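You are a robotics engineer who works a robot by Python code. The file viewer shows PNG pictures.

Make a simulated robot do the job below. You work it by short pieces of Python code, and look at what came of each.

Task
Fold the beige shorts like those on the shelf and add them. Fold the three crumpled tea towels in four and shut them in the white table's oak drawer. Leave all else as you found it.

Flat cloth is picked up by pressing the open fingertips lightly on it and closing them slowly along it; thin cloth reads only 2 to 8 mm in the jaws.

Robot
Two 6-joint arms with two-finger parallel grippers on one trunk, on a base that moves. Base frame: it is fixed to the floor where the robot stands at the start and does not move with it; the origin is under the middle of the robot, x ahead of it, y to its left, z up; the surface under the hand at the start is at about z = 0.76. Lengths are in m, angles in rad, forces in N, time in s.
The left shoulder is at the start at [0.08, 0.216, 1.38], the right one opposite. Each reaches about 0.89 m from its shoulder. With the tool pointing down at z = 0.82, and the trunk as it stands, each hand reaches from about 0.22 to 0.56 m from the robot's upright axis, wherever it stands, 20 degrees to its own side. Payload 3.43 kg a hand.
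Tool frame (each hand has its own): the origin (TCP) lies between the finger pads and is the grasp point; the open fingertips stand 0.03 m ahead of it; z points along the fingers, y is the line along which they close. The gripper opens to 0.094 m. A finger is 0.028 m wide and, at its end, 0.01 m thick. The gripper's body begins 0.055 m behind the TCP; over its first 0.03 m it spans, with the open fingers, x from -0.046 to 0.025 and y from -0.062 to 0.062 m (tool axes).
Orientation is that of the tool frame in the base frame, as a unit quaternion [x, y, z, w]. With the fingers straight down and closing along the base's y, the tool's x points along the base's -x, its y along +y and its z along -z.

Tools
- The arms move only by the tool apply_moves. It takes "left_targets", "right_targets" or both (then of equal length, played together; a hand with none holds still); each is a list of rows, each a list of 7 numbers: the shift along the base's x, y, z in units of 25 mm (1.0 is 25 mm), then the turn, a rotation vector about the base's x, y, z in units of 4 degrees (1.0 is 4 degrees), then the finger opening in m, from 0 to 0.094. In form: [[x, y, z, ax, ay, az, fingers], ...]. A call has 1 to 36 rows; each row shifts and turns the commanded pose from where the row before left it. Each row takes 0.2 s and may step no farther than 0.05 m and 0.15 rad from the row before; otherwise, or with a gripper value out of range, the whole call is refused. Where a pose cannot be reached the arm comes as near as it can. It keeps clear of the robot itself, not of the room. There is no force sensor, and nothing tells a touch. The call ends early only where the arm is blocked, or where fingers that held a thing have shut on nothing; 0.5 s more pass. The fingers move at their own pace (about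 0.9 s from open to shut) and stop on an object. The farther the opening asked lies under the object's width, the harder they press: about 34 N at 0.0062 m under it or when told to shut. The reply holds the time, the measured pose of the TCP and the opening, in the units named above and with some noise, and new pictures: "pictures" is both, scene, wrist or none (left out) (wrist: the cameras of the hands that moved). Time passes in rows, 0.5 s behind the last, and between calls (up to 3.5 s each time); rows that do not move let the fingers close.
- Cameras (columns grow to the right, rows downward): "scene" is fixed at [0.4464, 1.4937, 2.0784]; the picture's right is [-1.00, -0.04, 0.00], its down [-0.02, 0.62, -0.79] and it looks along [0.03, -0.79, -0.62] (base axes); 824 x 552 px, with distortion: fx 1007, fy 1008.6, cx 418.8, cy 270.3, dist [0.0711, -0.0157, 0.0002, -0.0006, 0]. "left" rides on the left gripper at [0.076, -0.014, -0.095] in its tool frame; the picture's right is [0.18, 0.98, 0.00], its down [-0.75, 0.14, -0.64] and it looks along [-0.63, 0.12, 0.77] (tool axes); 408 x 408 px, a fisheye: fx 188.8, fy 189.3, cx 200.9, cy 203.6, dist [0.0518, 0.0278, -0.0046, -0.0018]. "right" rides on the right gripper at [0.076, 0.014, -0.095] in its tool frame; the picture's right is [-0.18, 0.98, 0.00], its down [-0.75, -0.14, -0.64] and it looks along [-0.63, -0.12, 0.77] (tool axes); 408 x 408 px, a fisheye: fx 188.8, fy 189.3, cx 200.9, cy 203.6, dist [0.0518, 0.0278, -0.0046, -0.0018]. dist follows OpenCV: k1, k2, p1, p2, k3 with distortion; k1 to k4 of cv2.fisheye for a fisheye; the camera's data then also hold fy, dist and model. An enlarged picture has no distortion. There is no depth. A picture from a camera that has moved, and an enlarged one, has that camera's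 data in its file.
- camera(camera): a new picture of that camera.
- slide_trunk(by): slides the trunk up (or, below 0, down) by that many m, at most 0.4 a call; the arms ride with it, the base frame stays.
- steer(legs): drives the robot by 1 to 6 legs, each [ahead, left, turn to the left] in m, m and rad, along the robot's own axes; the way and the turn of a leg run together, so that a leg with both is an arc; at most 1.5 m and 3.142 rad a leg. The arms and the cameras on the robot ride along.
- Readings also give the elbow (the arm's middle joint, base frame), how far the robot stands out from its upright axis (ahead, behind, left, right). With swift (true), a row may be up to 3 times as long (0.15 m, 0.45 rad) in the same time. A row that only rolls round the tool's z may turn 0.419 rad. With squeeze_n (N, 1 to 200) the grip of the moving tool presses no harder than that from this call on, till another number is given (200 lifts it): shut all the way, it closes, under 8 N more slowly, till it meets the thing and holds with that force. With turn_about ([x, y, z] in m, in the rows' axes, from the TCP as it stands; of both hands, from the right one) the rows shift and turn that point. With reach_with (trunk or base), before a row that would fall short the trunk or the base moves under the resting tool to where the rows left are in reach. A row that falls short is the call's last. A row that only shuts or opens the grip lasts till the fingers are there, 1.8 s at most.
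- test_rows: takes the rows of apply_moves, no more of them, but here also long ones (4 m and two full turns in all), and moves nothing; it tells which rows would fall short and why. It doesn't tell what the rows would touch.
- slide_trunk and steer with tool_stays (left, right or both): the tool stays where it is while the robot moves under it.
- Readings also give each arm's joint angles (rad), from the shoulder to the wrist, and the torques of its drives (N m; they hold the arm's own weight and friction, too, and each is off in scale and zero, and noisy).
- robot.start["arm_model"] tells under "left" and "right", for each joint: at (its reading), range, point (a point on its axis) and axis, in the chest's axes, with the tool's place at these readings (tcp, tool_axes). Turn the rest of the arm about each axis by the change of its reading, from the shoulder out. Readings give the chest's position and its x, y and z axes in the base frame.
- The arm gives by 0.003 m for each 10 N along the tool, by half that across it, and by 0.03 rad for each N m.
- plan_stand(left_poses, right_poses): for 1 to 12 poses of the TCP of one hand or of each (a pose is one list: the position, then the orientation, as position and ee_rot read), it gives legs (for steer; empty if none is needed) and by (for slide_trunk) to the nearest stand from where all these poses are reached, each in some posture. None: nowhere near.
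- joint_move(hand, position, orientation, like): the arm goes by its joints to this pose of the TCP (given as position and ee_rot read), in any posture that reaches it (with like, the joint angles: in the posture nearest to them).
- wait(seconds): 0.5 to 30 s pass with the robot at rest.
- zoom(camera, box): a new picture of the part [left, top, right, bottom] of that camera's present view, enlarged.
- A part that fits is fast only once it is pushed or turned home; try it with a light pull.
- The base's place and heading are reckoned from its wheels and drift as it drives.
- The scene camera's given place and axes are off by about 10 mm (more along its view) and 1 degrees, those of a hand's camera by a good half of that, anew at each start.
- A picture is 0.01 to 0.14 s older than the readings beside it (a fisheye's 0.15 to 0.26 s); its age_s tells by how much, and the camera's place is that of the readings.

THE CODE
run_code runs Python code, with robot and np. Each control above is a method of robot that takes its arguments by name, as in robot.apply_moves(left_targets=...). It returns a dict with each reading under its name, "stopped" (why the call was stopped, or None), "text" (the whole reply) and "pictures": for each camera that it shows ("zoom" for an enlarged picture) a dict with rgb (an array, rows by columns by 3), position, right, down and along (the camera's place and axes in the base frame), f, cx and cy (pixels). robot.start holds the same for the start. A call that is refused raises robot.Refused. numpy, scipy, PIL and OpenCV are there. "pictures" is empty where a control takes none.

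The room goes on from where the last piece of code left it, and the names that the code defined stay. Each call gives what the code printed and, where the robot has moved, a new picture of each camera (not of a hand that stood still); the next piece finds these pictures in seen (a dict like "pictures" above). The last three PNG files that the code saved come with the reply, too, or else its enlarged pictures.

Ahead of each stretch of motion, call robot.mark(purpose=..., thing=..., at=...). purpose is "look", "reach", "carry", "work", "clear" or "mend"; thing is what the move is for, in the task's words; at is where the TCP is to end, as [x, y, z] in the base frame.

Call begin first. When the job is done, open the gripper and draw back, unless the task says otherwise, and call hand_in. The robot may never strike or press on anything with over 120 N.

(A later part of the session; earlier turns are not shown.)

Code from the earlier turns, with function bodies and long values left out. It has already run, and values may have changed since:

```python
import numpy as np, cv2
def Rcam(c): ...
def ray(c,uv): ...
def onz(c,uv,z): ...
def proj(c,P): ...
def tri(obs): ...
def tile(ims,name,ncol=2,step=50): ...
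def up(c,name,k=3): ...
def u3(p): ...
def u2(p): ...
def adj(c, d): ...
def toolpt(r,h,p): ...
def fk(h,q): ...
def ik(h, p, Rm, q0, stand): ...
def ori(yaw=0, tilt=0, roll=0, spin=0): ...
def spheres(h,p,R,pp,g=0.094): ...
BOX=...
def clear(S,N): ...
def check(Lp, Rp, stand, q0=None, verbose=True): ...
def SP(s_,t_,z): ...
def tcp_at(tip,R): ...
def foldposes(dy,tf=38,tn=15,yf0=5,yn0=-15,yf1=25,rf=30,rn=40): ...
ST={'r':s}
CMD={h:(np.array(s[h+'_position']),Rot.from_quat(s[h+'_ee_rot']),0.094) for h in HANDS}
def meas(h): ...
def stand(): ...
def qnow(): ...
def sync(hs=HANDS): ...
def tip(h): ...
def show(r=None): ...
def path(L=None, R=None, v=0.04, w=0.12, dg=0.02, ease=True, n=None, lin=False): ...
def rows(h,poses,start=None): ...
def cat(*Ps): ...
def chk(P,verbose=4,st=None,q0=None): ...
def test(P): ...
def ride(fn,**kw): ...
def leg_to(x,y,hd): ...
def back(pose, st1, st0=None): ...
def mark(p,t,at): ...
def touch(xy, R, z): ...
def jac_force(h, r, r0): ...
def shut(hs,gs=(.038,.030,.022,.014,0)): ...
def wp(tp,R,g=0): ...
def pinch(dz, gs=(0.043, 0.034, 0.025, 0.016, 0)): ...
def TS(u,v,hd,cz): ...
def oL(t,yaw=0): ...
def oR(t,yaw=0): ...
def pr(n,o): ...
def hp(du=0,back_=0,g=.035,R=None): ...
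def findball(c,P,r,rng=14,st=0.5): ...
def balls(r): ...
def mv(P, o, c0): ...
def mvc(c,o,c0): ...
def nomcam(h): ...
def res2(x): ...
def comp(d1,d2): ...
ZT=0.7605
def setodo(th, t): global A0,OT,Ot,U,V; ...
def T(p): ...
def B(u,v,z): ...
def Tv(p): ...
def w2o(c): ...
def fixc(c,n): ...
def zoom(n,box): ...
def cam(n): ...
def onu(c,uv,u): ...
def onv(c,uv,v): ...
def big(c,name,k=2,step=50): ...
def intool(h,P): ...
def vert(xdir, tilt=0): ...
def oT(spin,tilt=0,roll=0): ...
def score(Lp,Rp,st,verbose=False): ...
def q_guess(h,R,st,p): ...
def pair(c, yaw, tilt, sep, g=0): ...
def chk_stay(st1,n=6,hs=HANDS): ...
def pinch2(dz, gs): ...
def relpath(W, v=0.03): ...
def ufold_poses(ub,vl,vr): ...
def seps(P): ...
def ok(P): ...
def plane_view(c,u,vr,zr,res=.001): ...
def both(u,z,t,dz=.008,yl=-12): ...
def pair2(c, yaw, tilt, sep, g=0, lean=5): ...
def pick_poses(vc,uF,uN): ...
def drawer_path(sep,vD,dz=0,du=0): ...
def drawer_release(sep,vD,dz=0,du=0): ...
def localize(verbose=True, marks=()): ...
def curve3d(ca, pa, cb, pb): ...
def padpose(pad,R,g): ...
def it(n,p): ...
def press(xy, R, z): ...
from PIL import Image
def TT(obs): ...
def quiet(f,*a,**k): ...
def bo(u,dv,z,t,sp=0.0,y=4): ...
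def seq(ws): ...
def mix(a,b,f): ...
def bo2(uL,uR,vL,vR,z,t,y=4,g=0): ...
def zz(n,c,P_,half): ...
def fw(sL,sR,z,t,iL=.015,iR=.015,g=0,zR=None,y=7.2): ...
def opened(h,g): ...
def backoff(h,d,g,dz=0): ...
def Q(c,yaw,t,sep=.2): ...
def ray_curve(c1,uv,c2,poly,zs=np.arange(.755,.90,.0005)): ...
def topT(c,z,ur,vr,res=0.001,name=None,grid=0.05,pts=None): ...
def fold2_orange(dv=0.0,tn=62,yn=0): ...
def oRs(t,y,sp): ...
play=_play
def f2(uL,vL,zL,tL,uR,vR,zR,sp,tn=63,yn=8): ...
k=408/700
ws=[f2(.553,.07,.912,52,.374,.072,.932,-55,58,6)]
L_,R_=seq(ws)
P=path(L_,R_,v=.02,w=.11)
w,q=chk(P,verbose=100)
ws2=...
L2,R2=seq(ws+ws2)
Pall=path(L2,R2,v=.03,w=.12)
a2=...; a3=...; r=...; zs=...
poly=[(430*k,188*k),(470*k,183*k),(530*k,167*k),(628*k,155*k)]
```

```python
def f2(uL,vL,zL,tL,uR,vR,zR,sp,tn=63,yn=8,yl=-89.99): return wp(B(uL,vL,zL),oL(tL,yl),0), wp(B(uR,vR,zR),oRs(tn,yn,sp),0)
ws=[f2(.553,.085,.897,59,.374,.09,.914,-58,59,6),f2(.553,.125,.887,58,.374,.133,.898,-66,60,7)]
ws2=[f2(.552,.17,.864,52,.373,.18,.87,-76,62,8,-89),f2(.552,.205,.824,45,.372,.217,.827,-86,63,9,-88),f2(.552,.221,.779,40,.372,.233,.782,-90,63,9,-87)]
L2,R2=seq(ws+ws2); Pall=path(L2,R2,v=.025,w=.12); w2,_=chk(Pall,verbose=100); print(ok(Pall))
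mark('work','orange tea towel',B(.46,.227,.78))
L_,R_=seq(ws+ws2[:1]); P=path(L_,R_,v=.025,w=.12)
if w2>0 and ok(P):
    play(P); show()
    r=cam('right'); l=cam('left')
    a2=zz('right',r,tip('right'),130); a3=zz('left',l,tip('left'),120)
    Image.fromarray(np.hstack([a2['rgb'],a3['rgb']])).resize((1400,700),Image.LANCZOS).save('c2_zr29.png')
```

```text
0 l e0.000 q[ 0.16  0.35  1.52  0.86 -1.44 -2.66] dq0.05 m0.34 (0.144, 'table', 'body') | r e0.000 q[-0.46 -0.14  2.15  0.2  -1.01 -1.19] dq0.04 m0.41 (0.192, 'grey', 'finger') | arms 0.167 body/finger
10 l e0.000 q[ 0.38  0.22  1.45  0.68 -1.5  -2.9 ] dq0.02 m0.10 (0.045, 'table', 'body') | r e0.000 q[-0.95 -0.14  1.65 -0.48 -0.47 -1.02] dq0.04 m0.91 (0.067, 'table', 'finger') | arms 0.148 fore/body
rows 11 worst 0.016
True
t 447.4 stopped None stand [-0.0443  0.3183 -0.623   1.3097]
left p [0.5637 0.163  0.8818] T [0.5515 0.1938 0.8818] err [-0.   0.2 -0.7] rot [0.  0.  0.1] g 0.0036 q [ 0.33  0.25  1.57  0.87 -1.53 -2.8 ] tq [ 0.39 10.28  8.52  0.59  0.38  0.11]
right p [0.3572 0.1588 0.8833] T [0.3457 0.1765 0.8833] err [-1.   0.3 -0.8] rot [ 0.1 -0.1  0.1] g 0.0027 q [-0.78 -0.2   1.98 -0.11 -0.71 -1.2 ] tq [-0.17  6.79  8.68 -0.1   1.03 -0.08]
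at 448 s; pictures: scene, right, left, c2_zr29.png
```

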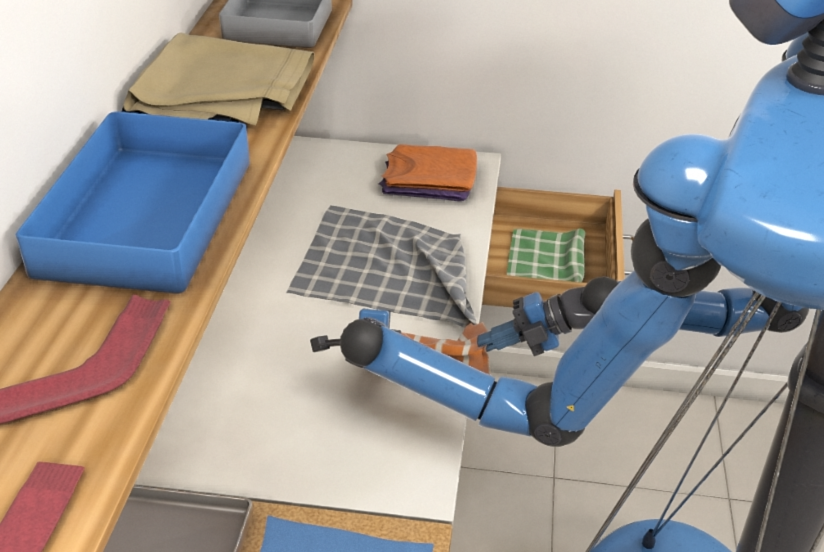

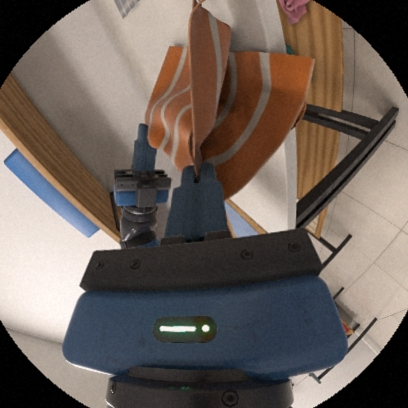

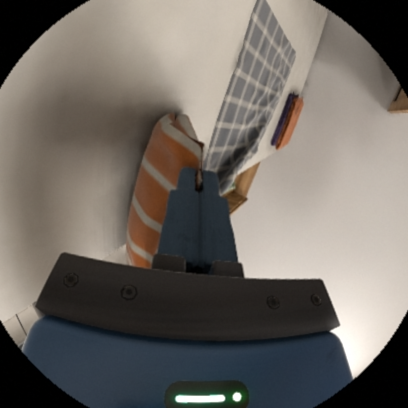

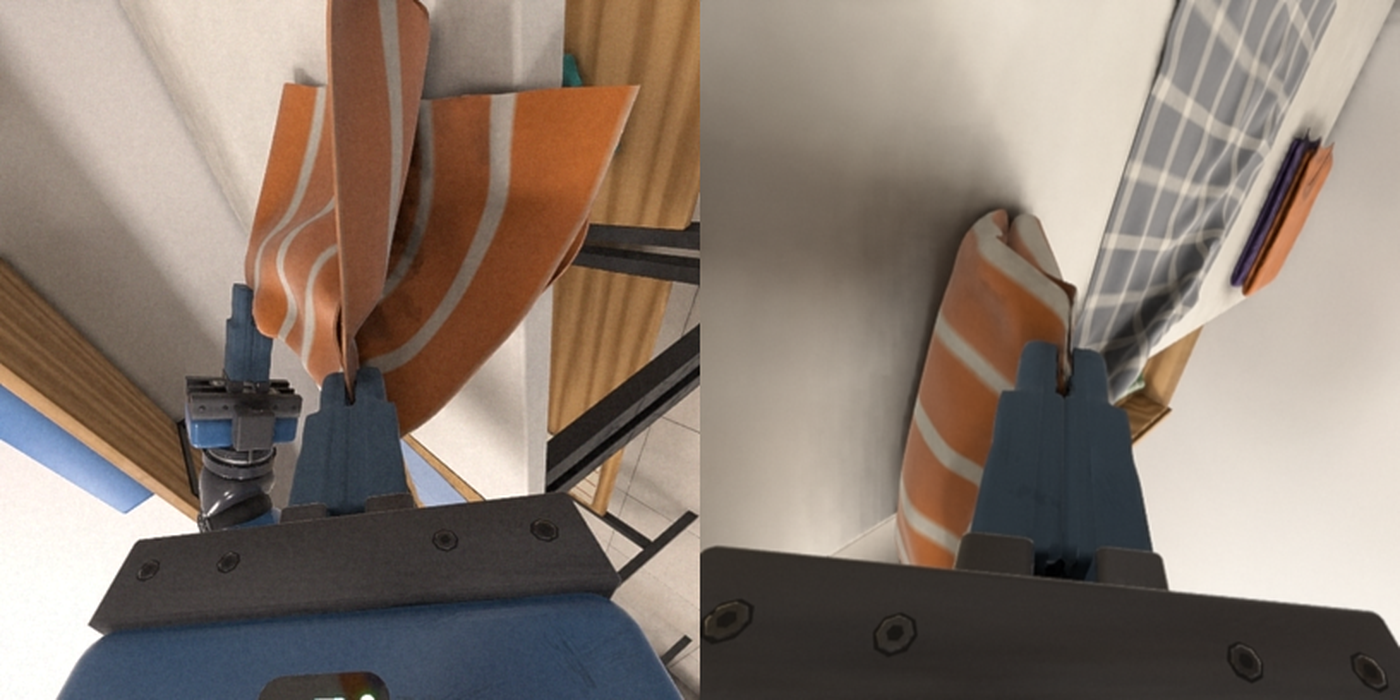

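```python
for px in [(430,100),(500,93),(560,88),(285,85),(325,86)]:
    print(px,np.round(T(np.ravel(onz(a2,(px[0]*k,px[1]*k),.765))),3))
for px in [(290,215),(325,218)]:
    print(px,np.round(T(np.ravel(onz(a3,(px[0]*k,px[1]*k),.768))),3))
L_,R_=seq(ws2[1:]); P=path(L_,R_,v=.022,w=.12)
w,_=chk(P,verbose=100)
if w>0 and ok(P):
    play(P); show()
    r=cam('right'); l=cam('left')
    a2=zz('right',r,tip('right'),130); a3=zz('left',l,tip('left'),120)
    Image.fromarray(np.hstack([a2['rgb'],a3['rgb']])).resize((1400,700),Image.LANCZOS).save('c2_zr30.png')
    zs=zoom('scene',[325,280,515,440]); Image.fromarray(zs['rgb']).save('c2_zs30.png')
```

```text
(430, 100) [0.422 0.106 0.765]
(500, 93) [0.381 0.111 0.765]
(560, 88) [0.355 0.114 0.765]
(285, 85) [0.575 0.074 0.765]
(325, 86) [0.516 0.085 0.765]
(290, 215) [0.575 0.113 0.768]
(325, 218) [0.573 0.087 0.768]
 0 l e0.000 q[ 0.35  0.25  1.57  0.86 -1.55 -2.81] dq0.02 m0.19 (0.106, 'table', 'body') | r e0.000 q[-0.81 -0.19  1.96 -0.15 -0.7  -1.18] dq0.04 m0.61 (0.138, 'table', 'finger') | arms 0.153 upper/body
 6 l e0.000 q[ 0.38  0.22  1.45  0.68 -1.5  -2.9 ] dq0.02 m0.10 (0.045, 'table', 'body') | r e0.000 q[-0.95 -0.14  1.65 -0.48 -0.47 -1.02] dq0.03 m0.91 (0.067, 'table', 'finger') | arms 0.148 fore/body
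rows 7 worst 0.016
t 449.4 stopped None stand [-0.0443  0.3183 -0.623   1.3098]
left p [0.5658 0.2089 0.8017] T [0.5507 0.2397 0.8017] err [-0.3 -0.5 -0.3] rot [-0.2 -0.3  0.1] g 0.0038 q [ 0.37  0.21  1.46  0.68 -1.49 -2.89] tq [0.6  8.99 8.45 0.26 0.27 0.13]
right p [0.3598 0.2104 0.7954] T [0.345  0.2282 0.7954] err [-0.6 -0.6 -0.2] rot [-0.   0.   0.2] g 0.0027 q [-0.94 -0.15  1.66 -0.45 -0.46 -1.06] tq [-0.48  6.28  8.3  -0.23  0.86 -0.11]
at 450 s; pictures: scene, right, left, c2_zr30.png, c2_zs30.png
```

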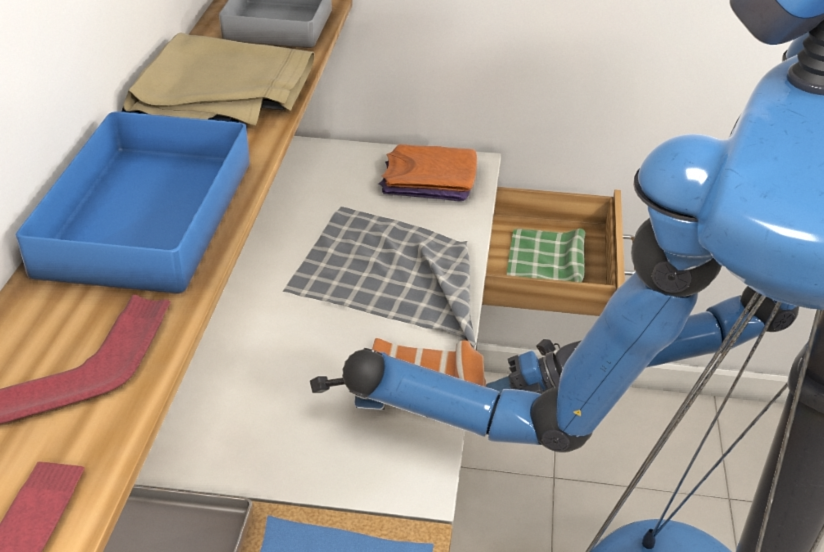

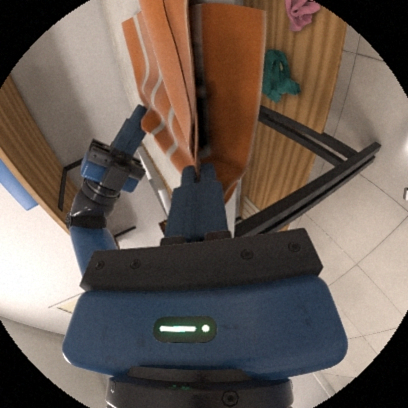

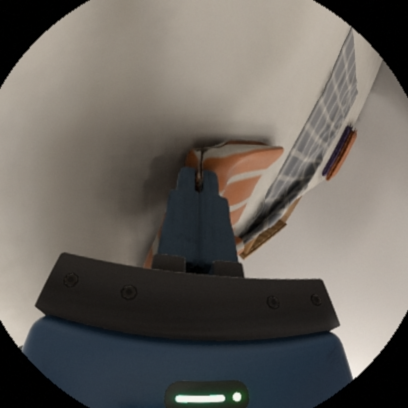

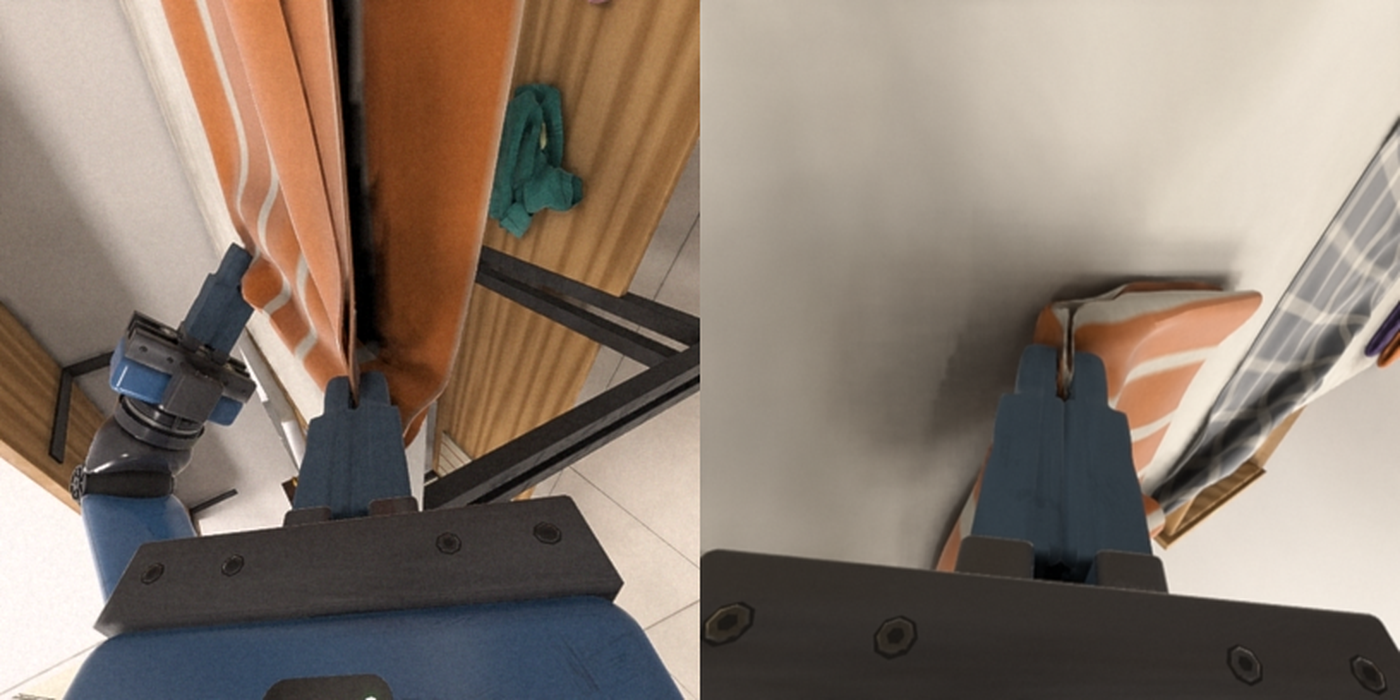

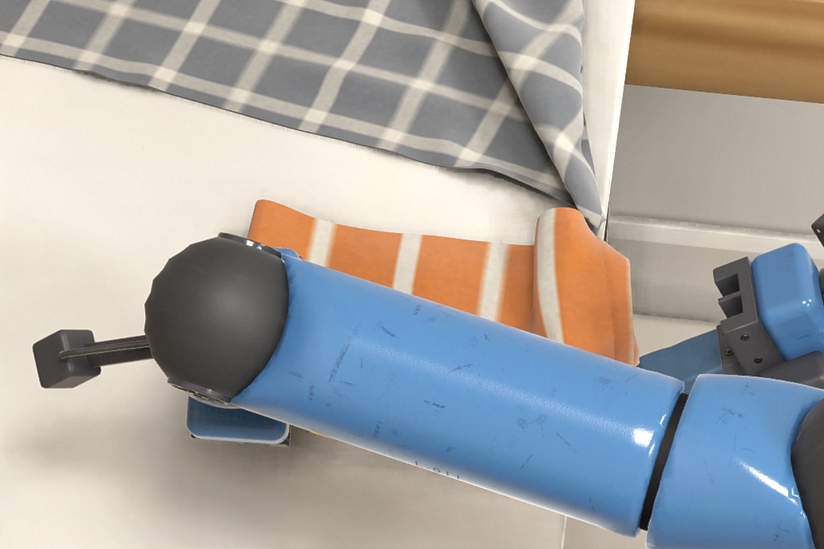

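```python
for px in [(558,297),(525,283),(430,287),(345,305)]:
    print(px,np.round(T(np.ravel(onz(a3,(px[0]*k,px[1]*k),.772))),3))
print(np.round(T(np.ravel(onu(r,(267,10),.355))),3))
w_=f2(.568,.239,.779,40,.388,.251,.786,-90,63,9,-85)
P=path([w_[0]],[w_[1]],v=.012)
w,_=chk(P,verbose=100)
if w>0 and ok(P):
    play(P); show()
    r=cam('right'); l=cam('left')
    a2=zz('right',r,tip('right'),160); a3=zz('left',l,tip('left'),120)
    Image.fromarray(np.hstack([a2['rgb'],a3['rgb']])).resize((1400,700),Image.LANCZOS).save('c2_zr31.png')
    zs=zoom('scene',[325,280,515,440]); Image.fromarray(zs['rgb']).save('c2_zs31.png')
```

```text
(558, 297) [0.571 0.073 0.772]
(525, 283) [0.58  0.119 0.772]
(430, 287) [0.581 0.189 0.772]
(345, 305) [0.577 0.227 0.772]
[0.355 0.115 0.729]
 0 l e0.000 q[ 0.38  0.22  1.45  0.68 -1.5  -2.9 ] dq0.02 m0.10 (0.045, 'table', 'body') | r e0.000 q[-0.96 -0.13  1.64 -0.49 -0.47 -1.01] dq0.04 m0.91 (0.065, 'table', 'finger') | arms 0.146 fore/body
 3 l e0.000 q[ 0.42  0.24  1.42  0.68 -1.5  -2.91] dq0.01 m0.09 (0.045, 'table', 'body') | r e0.000 q[-0.99 -0.08  1.6  -0.52 -0.49 -0.98] dq0.01 m0.88 (0.059, 'table', 'finger') | arms 0.136 upper/flange
rows 4 worst 0.014
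t 450.8 stopped None stand [-0.0443  0.3183 -0.623   1.3097]
left p [0.5829 0.2266 0.8013] T [0.5667 0.2585 0.8013] err [ 0.4  0.3 -0.7] rot [ 0.  -0.1 -0.1] g 0.0036 q [ 0.41  0.24  1.42  0.68 -1.49 -2.91] tq [ 1.08 10.26  8.24  0.45  0.17  0.06]
right p [0.3768 0.2278 0.7995] T [0.3609 0.2466 0.7995] err [-0.7 -0.2 -0.1] rot [-0.   0.   0.2] g 0.0027 q [-0.98 -0.09  1.61 -0.5  -0.49 -1.  ] tq [ 0.22  7.58  8.35 -0.11  1.07 -0.2 ]
at 451 s; pictures: scene, right, left, c2_zr31.png, c2_zs31.png
```

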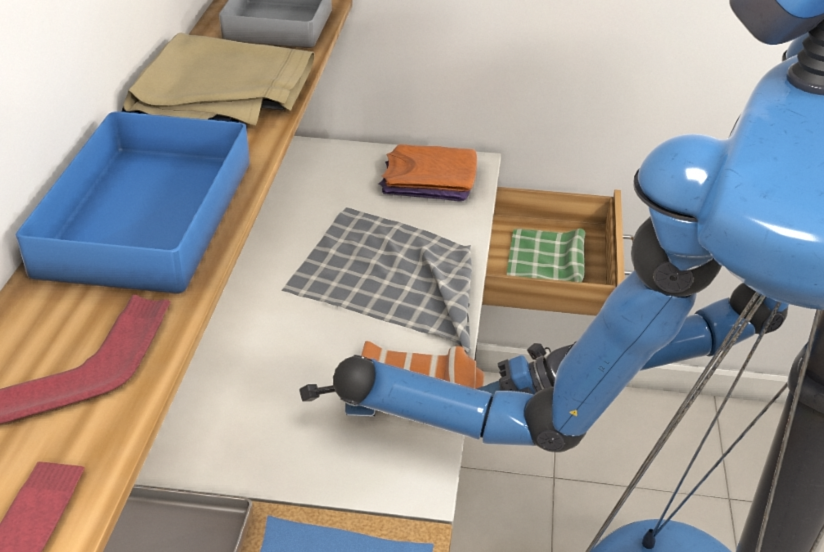

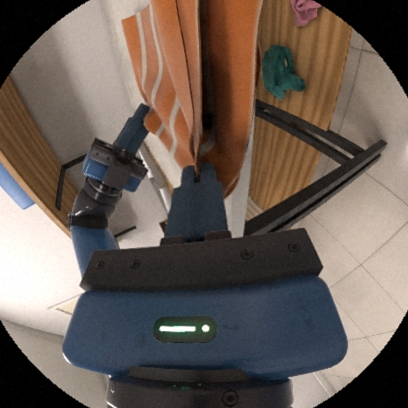

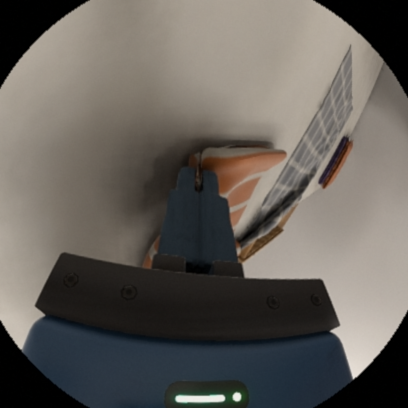

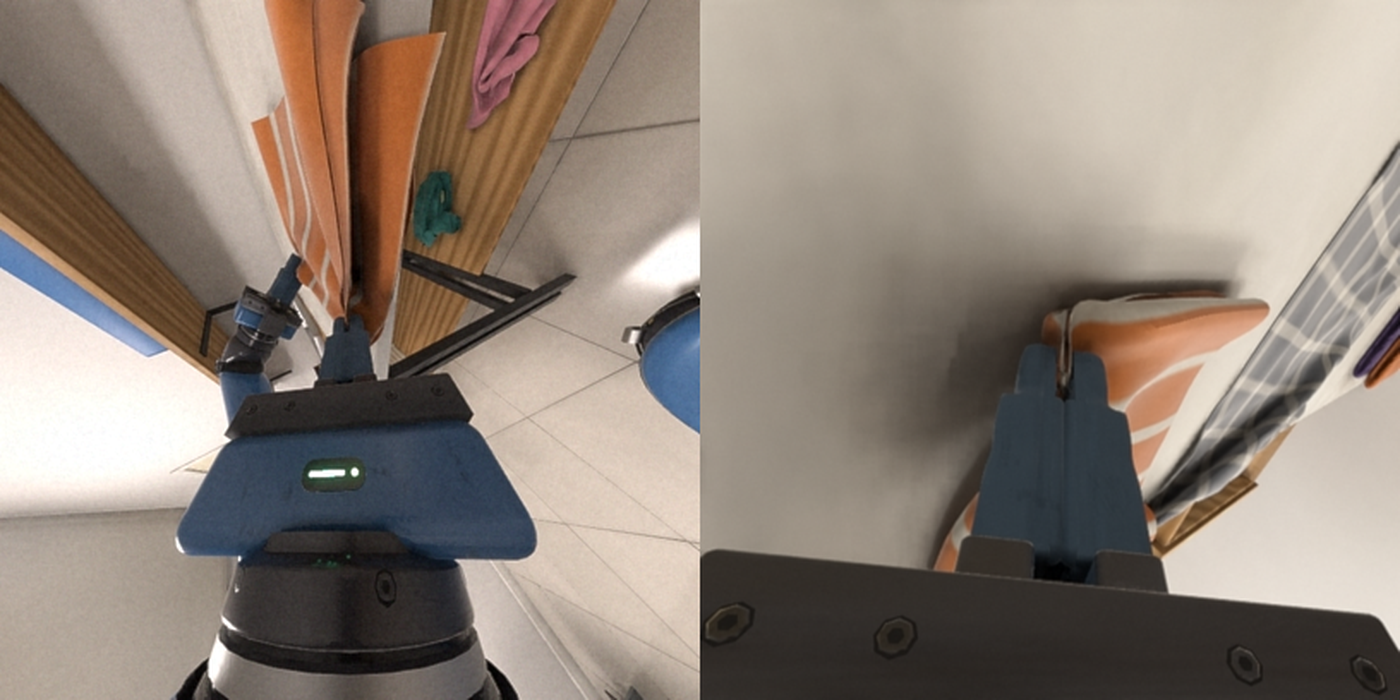

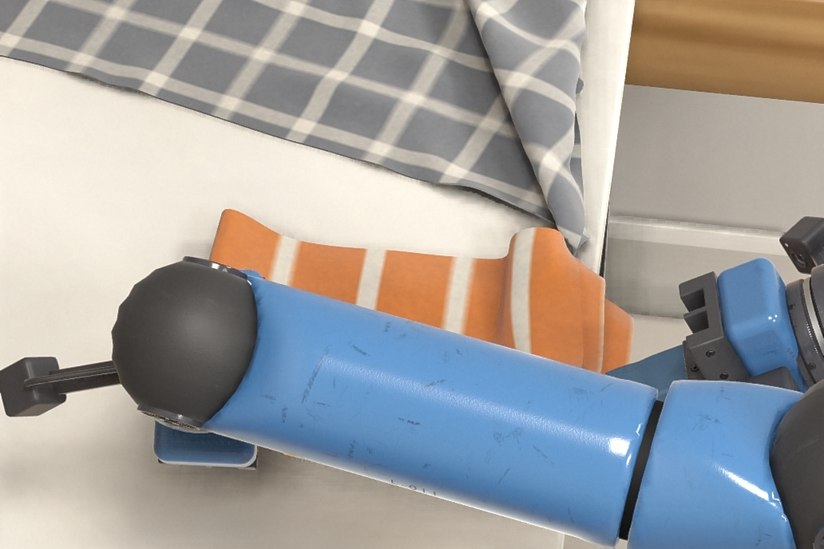

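```python
mark('clear','orange tea towel',B(.45,.24,.85))
pR,RRr=CMD['right'][0],CMD['right'][1]
L_=[backoff('left',.035,.016),wp(B(.56,.27,.86),oL(28,-70),.03)]
R_=[wp(B(.345,.243,.792),oR(60,12),.012),wp(B(.315,.205,.81),oR(50,15),.02)]
_c=dict(CMD)
P0={'left':[opened('left',.016)],'right':[opened('right',.012)]}
Pt=path(L_,R_,v=.025)
w,_=chk(Pt,verbose=100); o_=ok(Pt); print(o_)
if w>0 and o_:
    play(P0)
    P=path(L_,R_,v=.025); play(P); show()
    zs=zoom('scene',[265,190,515,440]); 
    topT(zs,ZT+.004,(0.30,0.85),(-0.42,0.35),res=0.0008,name='c2_top32.png')
    r=cam('right'); l=cam('left')
    a2=zz('right',r,B(.42,.18,.77),110); a3=zz('left',l,B(.5,.18,.77),100)
    Image.fromarray(np.hstack([a2['rgb'],a3['rgb']])).resize((1400,700),Image.LANCZOS).save('c2_zr32.png')
    zg=zoom('scene',[375,205,495,355]); Image.fromarray(zg['rgb']).save('c2_zs32.png')
```

```text
0 l e0.000 q[ 0.43  0.24  1.44  0.68 -1.52 -2.91] dq0.03 m0.09 (0.049, 'table', 'body') | r e0.000 q[-0.99 -0.11  1.64 -0.49 -0.51 -1.01] dq0.02 m0.88 (0.065, 'table', 'finger') | arms 0.137 upper/body
 6 l e0.000 q[ 0.37  0.21  1.81  0.42 -1.74 -2.47] dq0.05 m0.27 (0.135, 'table', 'finger') | r e0.000 q[-0.84 -0.26  1.98 -0.02 -0.85 -1.54] dq0.04 m0.59 (0.131, 'table', 'finger') | arms 0.155 upper/body
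rows 7 worst 0.014
True
t 453.5 stopped None stand [-0.0443  0.3183 -0.623   1.3097]
left p [0.573  0.252  0.8865] T [0.5552 0.2832 0.8865] err [-0. -0.  0.] rot [ 0.1 -0.2 -0.1] g 0.0288 q [ 0.36  0.2   1.82  0.42 -1.74 -2.47] tq [0.6  9.32 8.62 0.32 0.29 0.09]
right p [0.3044 0.1849 0.8288] T [0.2914 0.1992 0.8288] err [-1.4  0.3 -0.5] rot [-0.1 -0.2  0.2] g 0.0191 q [-0.83 -0.27  1.99 -0.01 -0.84 -1.56] tq [ 0.48  4.48  8.15  0.1   1.04 -0.13]
Traceback (most recent call last):
  File "code251", line 15, in <module>
    a2=zz('right',r,B(.42,.18,.77),110); a3=zz('left',l,B(.5,.18,.77),100)
  File "code207", line 5, in zz
    return zoom(n,[int(p[0]-half),int(p[1]-half),int(p[0]+half),int(p[1]+half)])
  File "code69", line 20, in zoom
    def zoom(n,box): return fixc(robot.zoom(camera=n,box=[int(round(b)) for b in box])['pictures']['zoom'],n)
                                 ~~~~~~~~~~^^^^^^^^^^^^^^^^^^^^^^^^^^^^^^^^^^^^^^^^^^^
Refused: -7 is not a number from 0 to 408
at 453 s; pictures: scene, right, left, c2_top32.png
```

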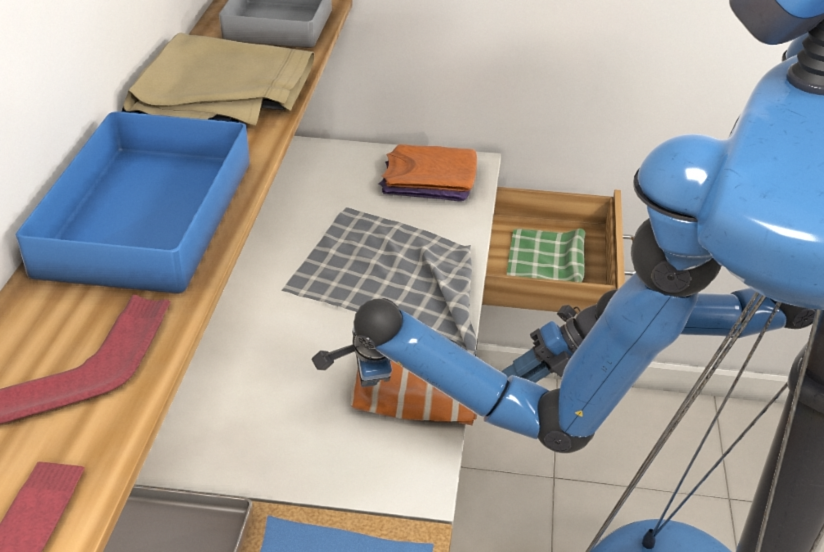

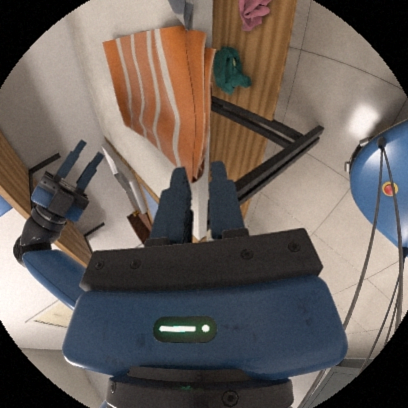

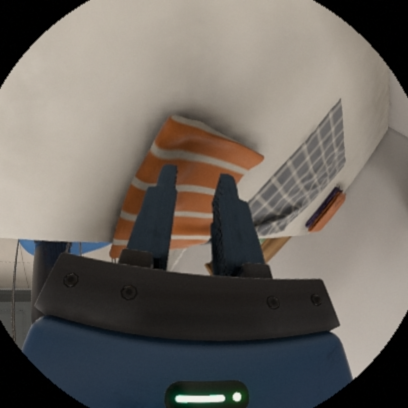

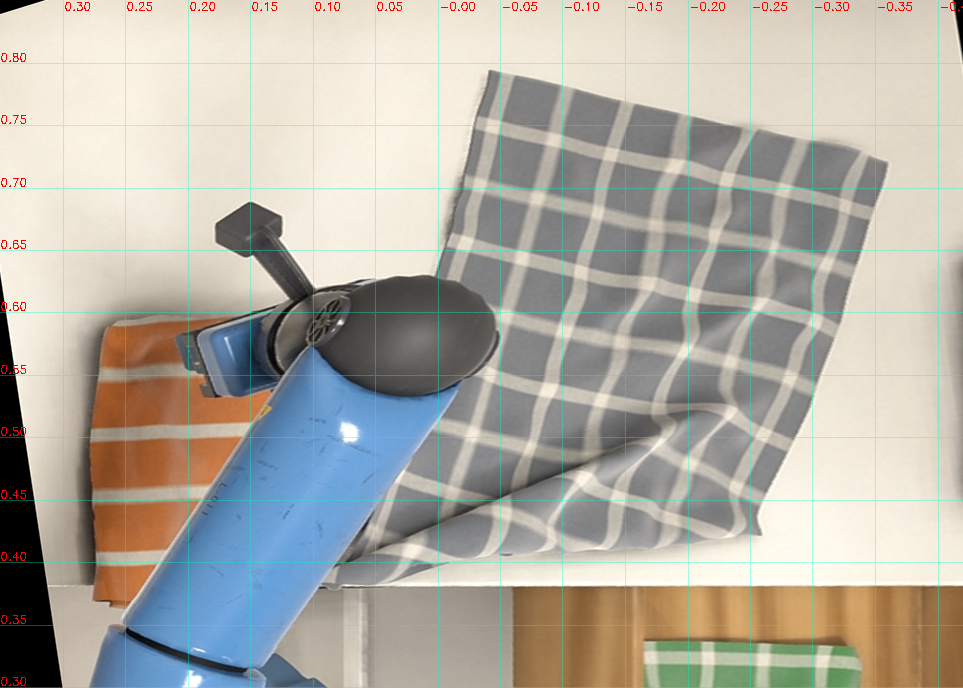

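```python
def zz(n,c,P_,half):
    p=np.ravel(proj(c,P_)); H_,W_=c['rgb'].shape[:2]
    x=min(max(p[0],half),W_-half); y=min(max(p[1],half),H_-half)
    return zoom(n,[int(x-half),int(y-half),int(x+half),int(y+half)])
a2=zz('right',r,B(.42,.18,.77),110); a3=zz('left',l,B(.5,.18,.77),100)
Image.fromarray(np.hstack([a2['rgb'],a3['rgb']])).resize((1600,800),Image.LANCZOS).save('c2_zr32.png')
zg=zoom('scene',[385,215,495,350]); Image.fromarray(zg['rgb']).save('c2_zs32.png')
a4=zz('left',l,B(.45,-.12,.77),50); Image.fromarray(a4['rgb']).resize((816,816),Image.LANCZOS).save('c2_zl32.png')
```

```text
at 453 s; pictures: c2_zr32.png, c2_zs32.png, c2_zl32.png
```

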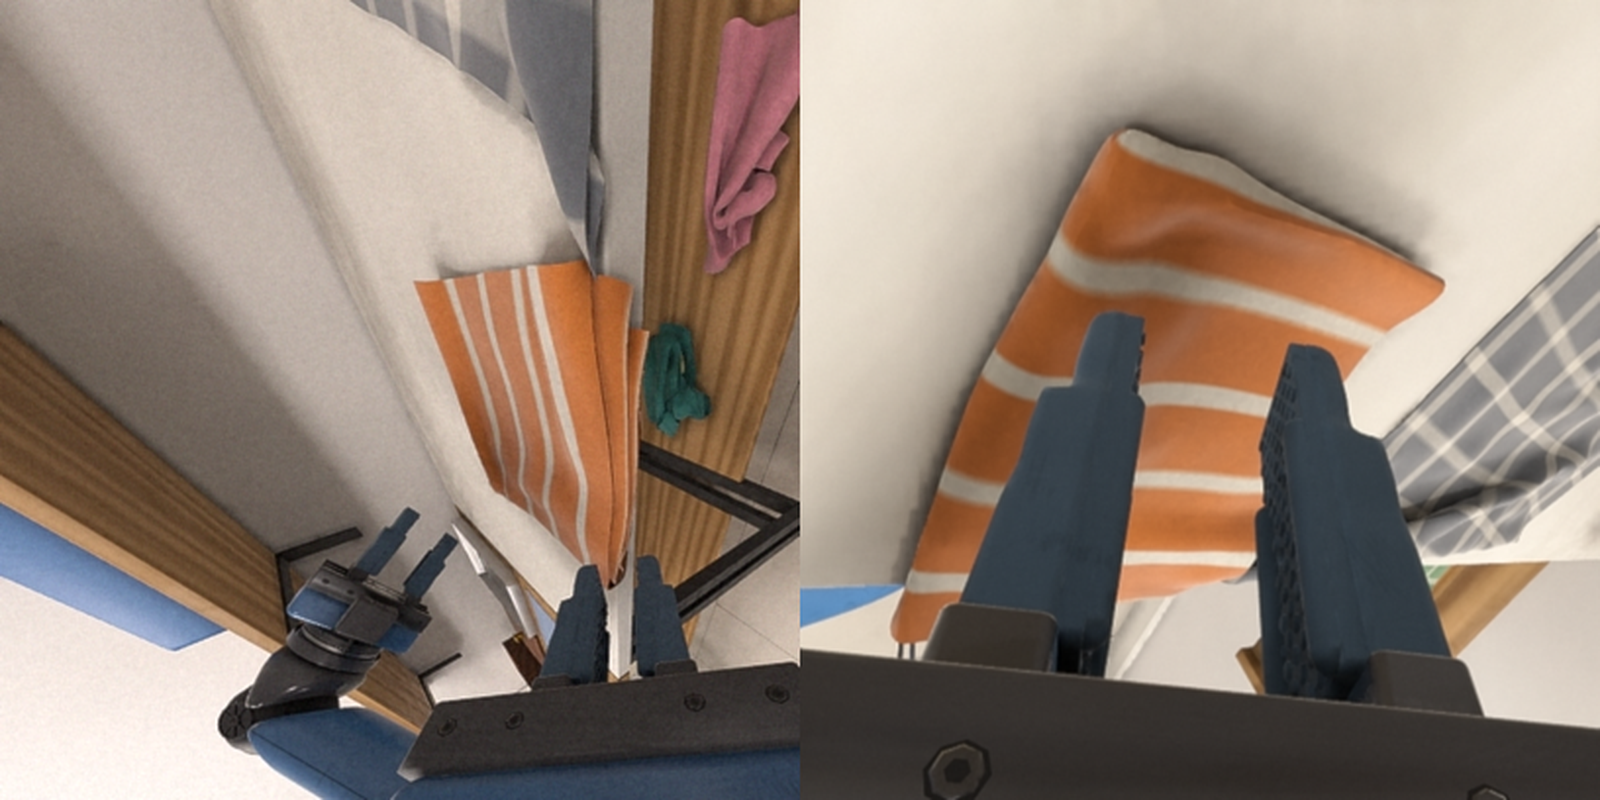

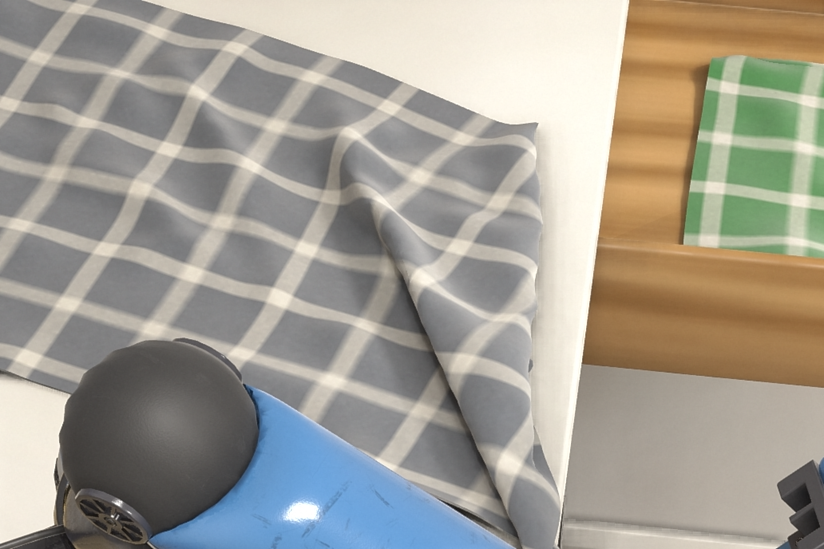

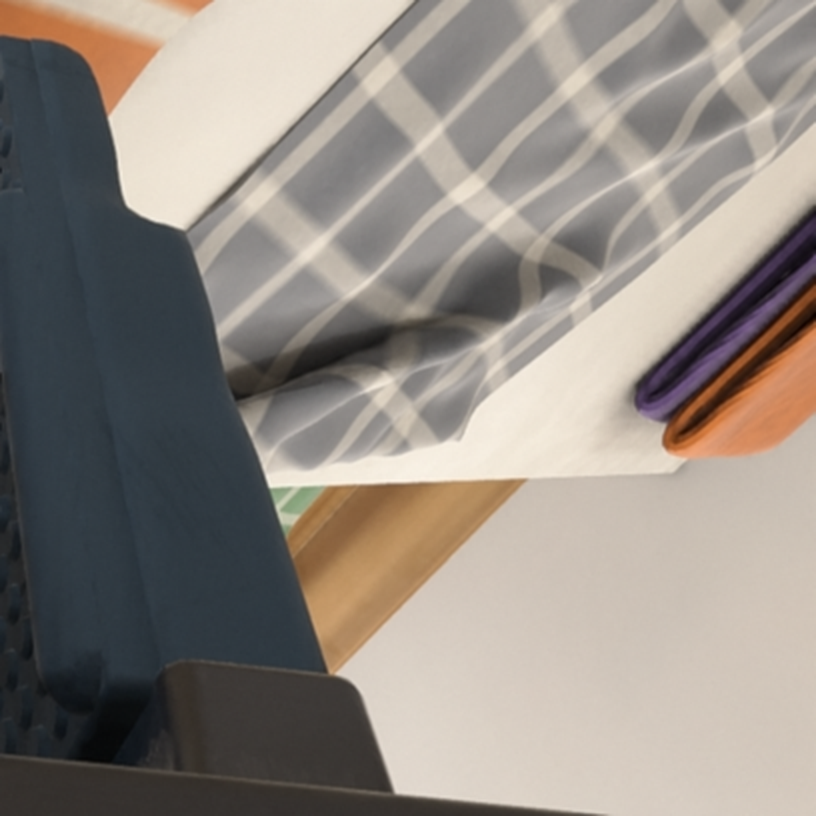

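```python
BOX['grey']=((0.40,-0.30,.7),(.78,0.0,.764))
def gp(c,yaw,sep,z,t,g=0,toe=0):
    # pair with closing direction along yaw; c=(u,v) centre of the pinch line
    a=np.radians(yaw); n=np.array([-np.sin(a),np.cos(a)])
    pl_=np.array(c)+n*sep/2; pr_=np.array(c)-n*sep/2
    return wp(B(*pl_,z),oL(t,yaw-toe),g), wp(B(*pr_,z),oR(t,yaw+toe),g)
def grey_ws(th=25,te=-20):
    return [gp((.5475,-.1375),-14,.274,.762,0),gp((.50,-.115),-12,.282,.86,5),gp((.41,-.085),-9,.286,.935,th*.7),gp((.315,-.066),-7,.286,.953,th),gp((.32,-.066),-7,.286,.905,th*.7),gp((.42,-.078),-7,.286,.89,0),gp((.49,-.087),-7,.286,.84,te*.7),gp((.535,-.092),-7,.286,.772,te)]
import time,itertools
t0=time.time(); out=[]
for th,te in [(25,-15)]:
    Lw,Rw=seq(grey_ws(th,te))
    for u_,v_,h_,cz in itertools.product((-.05,0,.05),(0.0,.06),(-10,-22),(1.31,1.40,1.48)):
        out.append((round(quiet(score,Lw,Rw,TS(u_,v_,h_,cz)),3),th,te,u_,v_,h_,cz))
out.sort(reverse=True); print(out[:10],time.time()-t0)
o=out[0]; score(Lw,Rw,TS(*o[3:]),True)
```

```text
[(0.016, 25, -15, 0.05, 0.0, -10, 1.48), (np.float64(0.008), 25, -15, 0, 0.06, -10, 1.4), (np.float64(0.007), 25, -15, 0, 0.0, -10, 1.4), (np.float64(0.004), 25, -15, 0.05, 0.06, -22, 1.4), (-0.039, 25, -15, 0.05, 0.0, -10, 1.4), (-0.04, 25, -15, 0.05, 0.06, -10, 1.4), (-0.081, 25, -15, 0, 0.0, -22, 1.4), (-0.085, 25, -15, 0.05, 0.0, -22, 1.4), (-0.091, 25, -15, 0, 0.06, -22, 1.4), (-0.097, 25, -15, -0.05, 0.06, -10, 1.4)] 4.7428200244903564
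 0 l e0.000 q[-0.28  0.46  0.65 -0.   -1.11 -1.36] dq0.49 m0.61 (0.016, 'grey', 'finger') | r e0.000 q[-0.07  0.3   0.91  0.   -1.21 -1.43] dq0.40 m0.80 (0.016, 'grey', 'finger') | arms 0.170 body/body
 1 l e0.000 q[-0.29  0.08  1.52 -0.02 -1.52 -1.32] dq0.87 m0.49 (0.116, 'grey', 'finger') | r e0.000 q[-0.11  0.01  1.6  -0.01 -1.52 -1.42] dq0.69 m0.48 (0.113, 'grey', 'finger') | arms 0.178 body/body
 2 l e0.000 q[-0.41 -0.33  2.12 -0.13 -1.51 -1.15] dq0.60 m0.44 (0.195, 'grey', 'finger') | r e0.000 q[-0.22 -0.35  2.14 -0.06 -1.49 -1.37] dq0.54 m0.43 (0.188, 'grey', 'finger') | arms 0.182 body/body
 3 l e0.000 q[-0.85 -0.65  2.33 -0.34 -1.4  -0.66] dq0.49 m0.24 (0.231, 'grey', 'finger') | r e0.000 q[-0.45 -0.71  2.35 -0.17 -1.24 -1.15] dq0.35 m0.22 (0.233, 'grey', 'finger') | arms 0.182 body/body
 4 l e0.000 q[-0.67 -0.58  2.18 -0.2  -1.37 -0.83] dq0.18 m0.39 (0.187, 'grey', 'finger') | r e0.000 q[-0.36 -0.6   2.19 -0.1  -1.3  -1.25] dq0.16 m0.38 (0.187, 'grey', 'finger') | arms 0.182 body/body
 5 l e0.000 q[-0.29 -0.15  1.86 -0.   -1.71 -1.23] dq0.43 m0.29 (0.156, 'grey', 'finger') | r e0.000 q[-0.19 -0.12  1.84  0.   -1.71 -1.43] dq0.48 m0.29 (0.144, 'grey', 'finger') | arms 0.182 body/body
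 6 l e0.000 q[-0.2   0.17  1.34  0.04 -1.68 -1.32] dq0.53 m0.33 (0.106, 'grey', 'finger') | r e0.000 q[-0.16  0.21  1.28  0.02 -1.67 -1.47] dq0.55 m0.33 (0.093, 'grey', 'finger') | arms 0.182 body/body
 7 l e0.000 q[-0.16  0.52  0.54  0.06 -1.32 -1.38] dq0.79 m0.51 (0.048, 'grey', 'finger') | r e0.001 q[-0.14  0.69  0.22  0.03 -1.17 -1.49] dq1.07 m0.18 (0.024, 'grey', 'finger') | arms 0.182 body/body
at 453 s; pictures: none, as the robot has not moved
```

```python
s=cam('scene'); r=cam('right')
p_,e_=tri([(s,(657,540)),(r,(383,143))]); st=stand()
def inrob(p):
    d=np.array(p)[:2]-np.array(st[:2]); c_,s_=np.cos(st[2]),np.sin(st[2]); return np.round([d[0]*c_+d[1]*s_,-d[0]*s_+d[1]*c_,p[2]],3)
print(inrob(p_),e_)
for z in (.62,.68,.74):
    pass
rp=[(383,143),(392,200),(402,255)]
for uv in [(690,460),(720,385),(750,310)]:
    best=None
    for z in np.arange(.2,1.3,.005):
        p=np.ravel(onz(s,uv,z)); q=inrob(p)
        if best is None or abs(q[1])<abs(best[1]): best=q
    print(uv,best)
print(ST['r']['stands out'], ST['r']['trunk travel left (down, up)'])
zs=zoom('scene',[560,230,824,552]); Image.fromarray(zs['rgb']).save('c2_zs33.png')
```

```text
[0.174 0.024 0.469] [0.09489418087165953, 0.09489418087165953]
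(690, 460) [ 0.062 -0.001  0.74 ]
(720, 385) [ 0.047 -0.002  0.93 ]
(750, 310) [0.032 0.002 1.1  ]
[0.58, 0.35, 0.43, 0.36] [-0.641, 0.199]
at 453 s; pictures: c2_zs33.png
```

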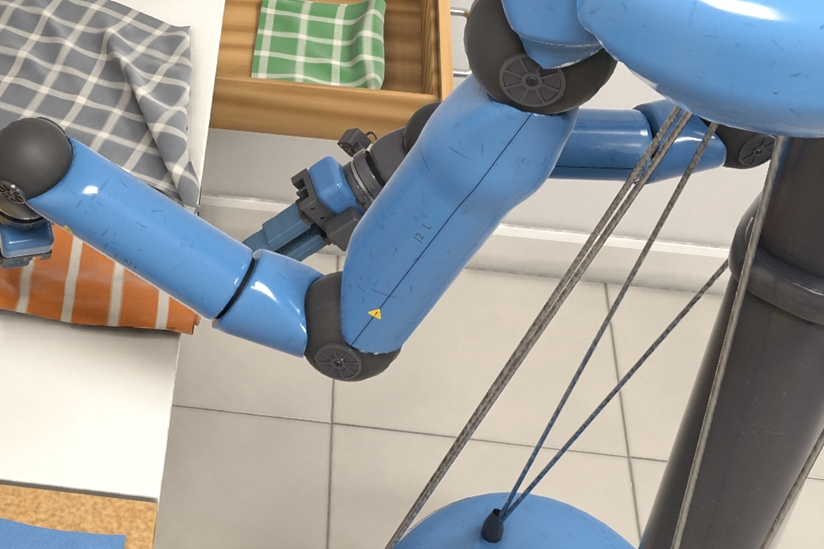

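```python
out=[]
for th,te in [(12,-15),(20,-22),(20,-15)]:
    Lw,Rw=seq(grey_ws(th,te))
    for u_,v_,h_,cz in itertools.product((.04,.07,.10),(0.0,.03),(-10,-16),(1.45,1.50)):
        sc_=quiet(score,Lw,Rw,TS(u_,v_,h_,cz))
        if sc_>0: out.append((th,te,u_,v_,h_,cz,round(float(sc_),3)))
for o in out: print(o)
```

```text
(12, -15, 0.04, 0.0, -10, 1.45, 0.016)
(12, -15, 0.04, 0.03, -10, 1.45, 0.016)
(12, -15, 0.07, 0.0, -10, 1.45, 0.016)
(12, -15, 0.07, 0.0, -16, 1.45, 0.014)
(12, -15, 0.07, 0.03, -10, 1.45, 0.016)
(12, -15, 0.07, 0.03, -16, 1.45, 0.016)
(12, -15, 0.1, 0.0, -10, 1.45, 0.011)
(12, -15, 0.1, 0.0, -10, 1.5, 0.016)
(12, -15, 0.1, 0.0, -16, 1.45, 0.011)
(12, -15, 0.1, 0.0, -16, 1.5, 0.016)
(12, -15, 0.1, 0.03, -10, 1.45, 0.01)
(12, -15, 0.1, 0.03, -10, 1.5, 0.016)
(12, -15, 0.1, 0.03, -16, 1.45, 0.015)
(12, -15, 0.1, 0.03, -16, 1.5, 0.016)
(20, -22, 0.07, 0.0, -10, 1.45, 0.015)
(20, -22, 0.07, 0.03, -10, 1.45, 0.014)
(20, -22, 0.1, 0.0, -10, 1.45, 0.01)
(20, -22, 0.1, 0.0, -16, 1.45, 0.013)
(20, -22, 0.1, 0.03, -10, 1.45, 0.009)
(20, -22, 0.1, 0.03, -16, 1.45, 0.013)
(20, -15, 0.04, 0.0, -10, 1.45, 0.016)
(20, -15, 0.04, 0.03, -10, 1.45, 0.016)
(20, -15, 0.07, 0.0, -10, 1.45, 0.015)
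(20, -15, 0.07, 0.0, -16, 1.45, 0.015)
(20, -15, 0.07, 0.03, -10, 1.45, 0.014)
(20, -15, 0.07, 0.03, -16, 1.45, 0.016)
(20, -15, 0.1, 0.0, -10, 1.45, 0.01)
(20, -15, 0.1, 0.0, -10, 1.5, 0.016)
(20, -15, 0.1, 0.0, -16, 1.45, 0.013)
(20, -15, 0.1, 0.0, -16, 1.5, 0.016)
(20, -15, 0.1, 0.03, -10, 1.45, 0.009)
(20, -15, 0.1, 0.03, -10, 1.5, 0.016)
(20, -15, 0.1, 0.03, -16, 1.45, 0.013)
(20, -15, 0.1, 0.03, -16, 1.5, 0.016)
at 453 s; pictures: none, as the robot has not moved
```

```python
stG=TS(.08,.025,-12,1.46)
mark('reach','grey tea towel',B(.55,-.14,.87))
print(quiet(score,*seq(grey_ws(10,-22)),stG))
r_=ride(robot.slide_trunk,by=.15); sync(); show()
hv=gp((.5475,-.1375),-15,.274,.875,0,g=.066)
Lb,Rb=back(hv[0],stG),back(hv[1],stG)
print(T(Lb[0]),T(Rb[0]),Lb[2])
Rmid=wp(B(.27,.03,.95),oR(25,-10),.04)
Lmid=mix(CMD['left'],Lb,.5); Lmid=(Lmid[0],Lmid[1],.048)
P=path([Lmid,Lb],[Rmid,Rb],v=.04)
w,_=chk(P); print(ok(P))
```

```text
0.016
t 455.9 stopped None stand [-0.0443  0.3184 -0.623   1.4595]
left p [0.5731 0.2515 1.0352] T [0.5553 0.2827 1.0352] err [0. 0. 0.] rot [0. 0. 0.] g 0.0288 q [ 0.36  0.2   1.82  0.42 -1.73 -2.47] tq [0.64 9.63 8.84 0.29 0.28 0.09]
right p [0.3046 0.1844 0.9783] T [0.2916 0.1987 0.9783] err [0. 0. 0.] rot [0. 0. 0.] g 0.0191 q [-0.83 -0.27  1.98 -0.01 -0.84 -1.57] tq [ 0.02  4.71  8.43  0.05  0.85 -0.1 ]
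[0.397  0.1095 0.9045] [ 0.2396 -0.1148  0.9045] 0.066
 0 l e0.000 q[ 0.34  0.19  1.82  0.39 -1.72 -2.44] dq0.03 m0.28 (0.121, 'shelf', 'cam') | r e0.000 q[-0.81 -0.27  2.   -0.01 -0.89 -1.55] dq0.05 m0.57 (0.248, 'table', 'finger') | arms 0.163 upper/body
 4 l e0.000 q[ 0.07  0.13  1.79  0.17 -1.67 -2.02] dq0.11 m0.33 (0.19, 'shelf', 'cam') | r e0.000 q[-0.5  -0.22  2.08 -0.   -1.35 -1.53] dq0.12 m0.48 (0.249, 'grey', 'finger') | arms 0.203 body/body
 8 l e0.000 q[-0.2   0.17  1.61  0.02 -1.67 -1.55] dq0.12 m0.34 (0.187, 'table', 'finger') | r e0.000 q[-0.18 -0.02  1.87  0.01 -1.66 -1.52] dq0.09 m0.34 (0.216, 'grey', 'finger') | arms 0.181 body/body
11 l e0.000 q[-0.32  0.24  1.43 -0.   -1.67 -1.3 ] dq0.04 m0.34 (0.154, 'grey', 'finger') | r e0.000 q[-0.04  0.13  1.57  0.   -1.7  -1.48] dq0.06 m0.31 (0.179, 'grey', 'finger') | arms 0.170 body/body
rows 12 worst 0.042
True
at 456 s; pictures: scene, right, left
```

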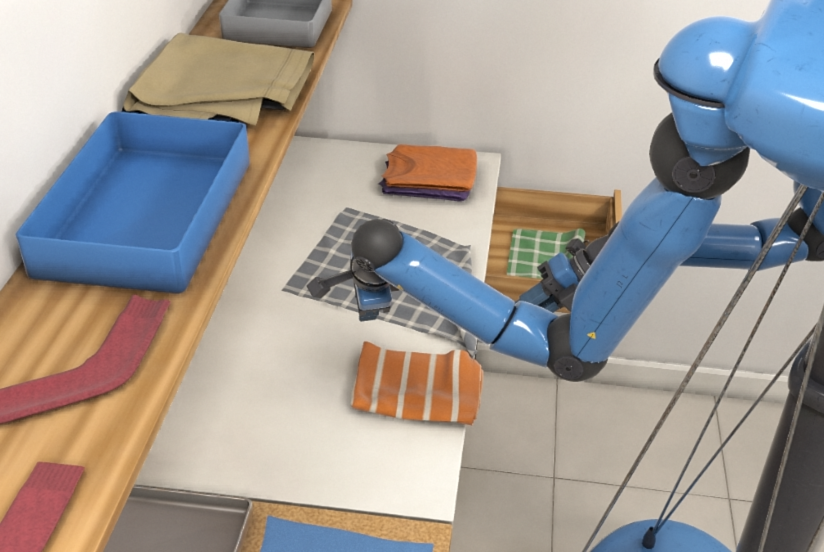

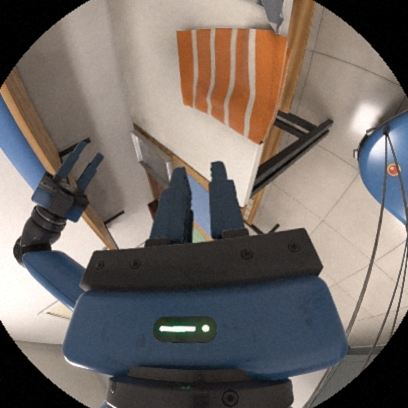

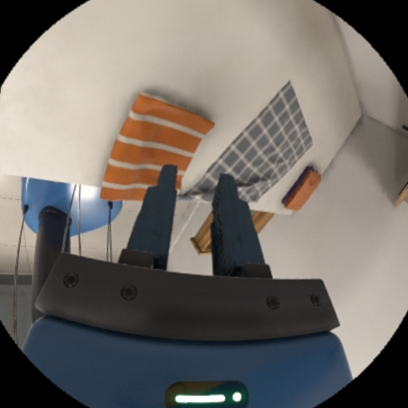

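```python
play(P)
r_=ride(robot.steer,legs=[leg_to(*stG[:3])])
localize(); sync(); show()
zs=zoom('scene',[265,190,515,440]); r=cam('right'); l=cam('left')
pts=[(.578,-.004),(.517,-.271)]
ims=[topT(c,ZT+.002,(0.36,0.82),(-0.40,0.30),res=0.001,pts=pts) for c in (zs,l,r)]
Image.fromarray(np.vstack(ims)).save('c2_top34.png')
```

```text
localize 3 [-0.0003  0.0022 -0.005 ] [-0.3 -0.1 -0.1  0.1  1.  -0.5] total -1.5
t 461.5 stopped None stand [ 0.0885  0.0367 -0.253   1.4595]
left p [ 0.5885 -0.023   0.9051] T [0.5875 0.0094 0.9051] err [0. 0. 0.] rot [0. 0. 0.] g 0.0647 q [-0.33  0.24  1.43  0.   -1.67 -1.29] tq [ 0.66  9.56  8.46 -0.08 -0.06  0.1 ]
right p [ 0.506  -0.284   0.9044] T [ 0.5204 -0.2559  0.9044] err [0. 0. 0.] rot [0. 0. 0.] g 0.067 q [-0.03  0.13  1.57  0.   -1.7  -1.48] tq [ 0.13 10.39  7.33  0.08 -0.01 -0.07]
at 462 s; pictures: scene, right, left, c2_top34.png
```

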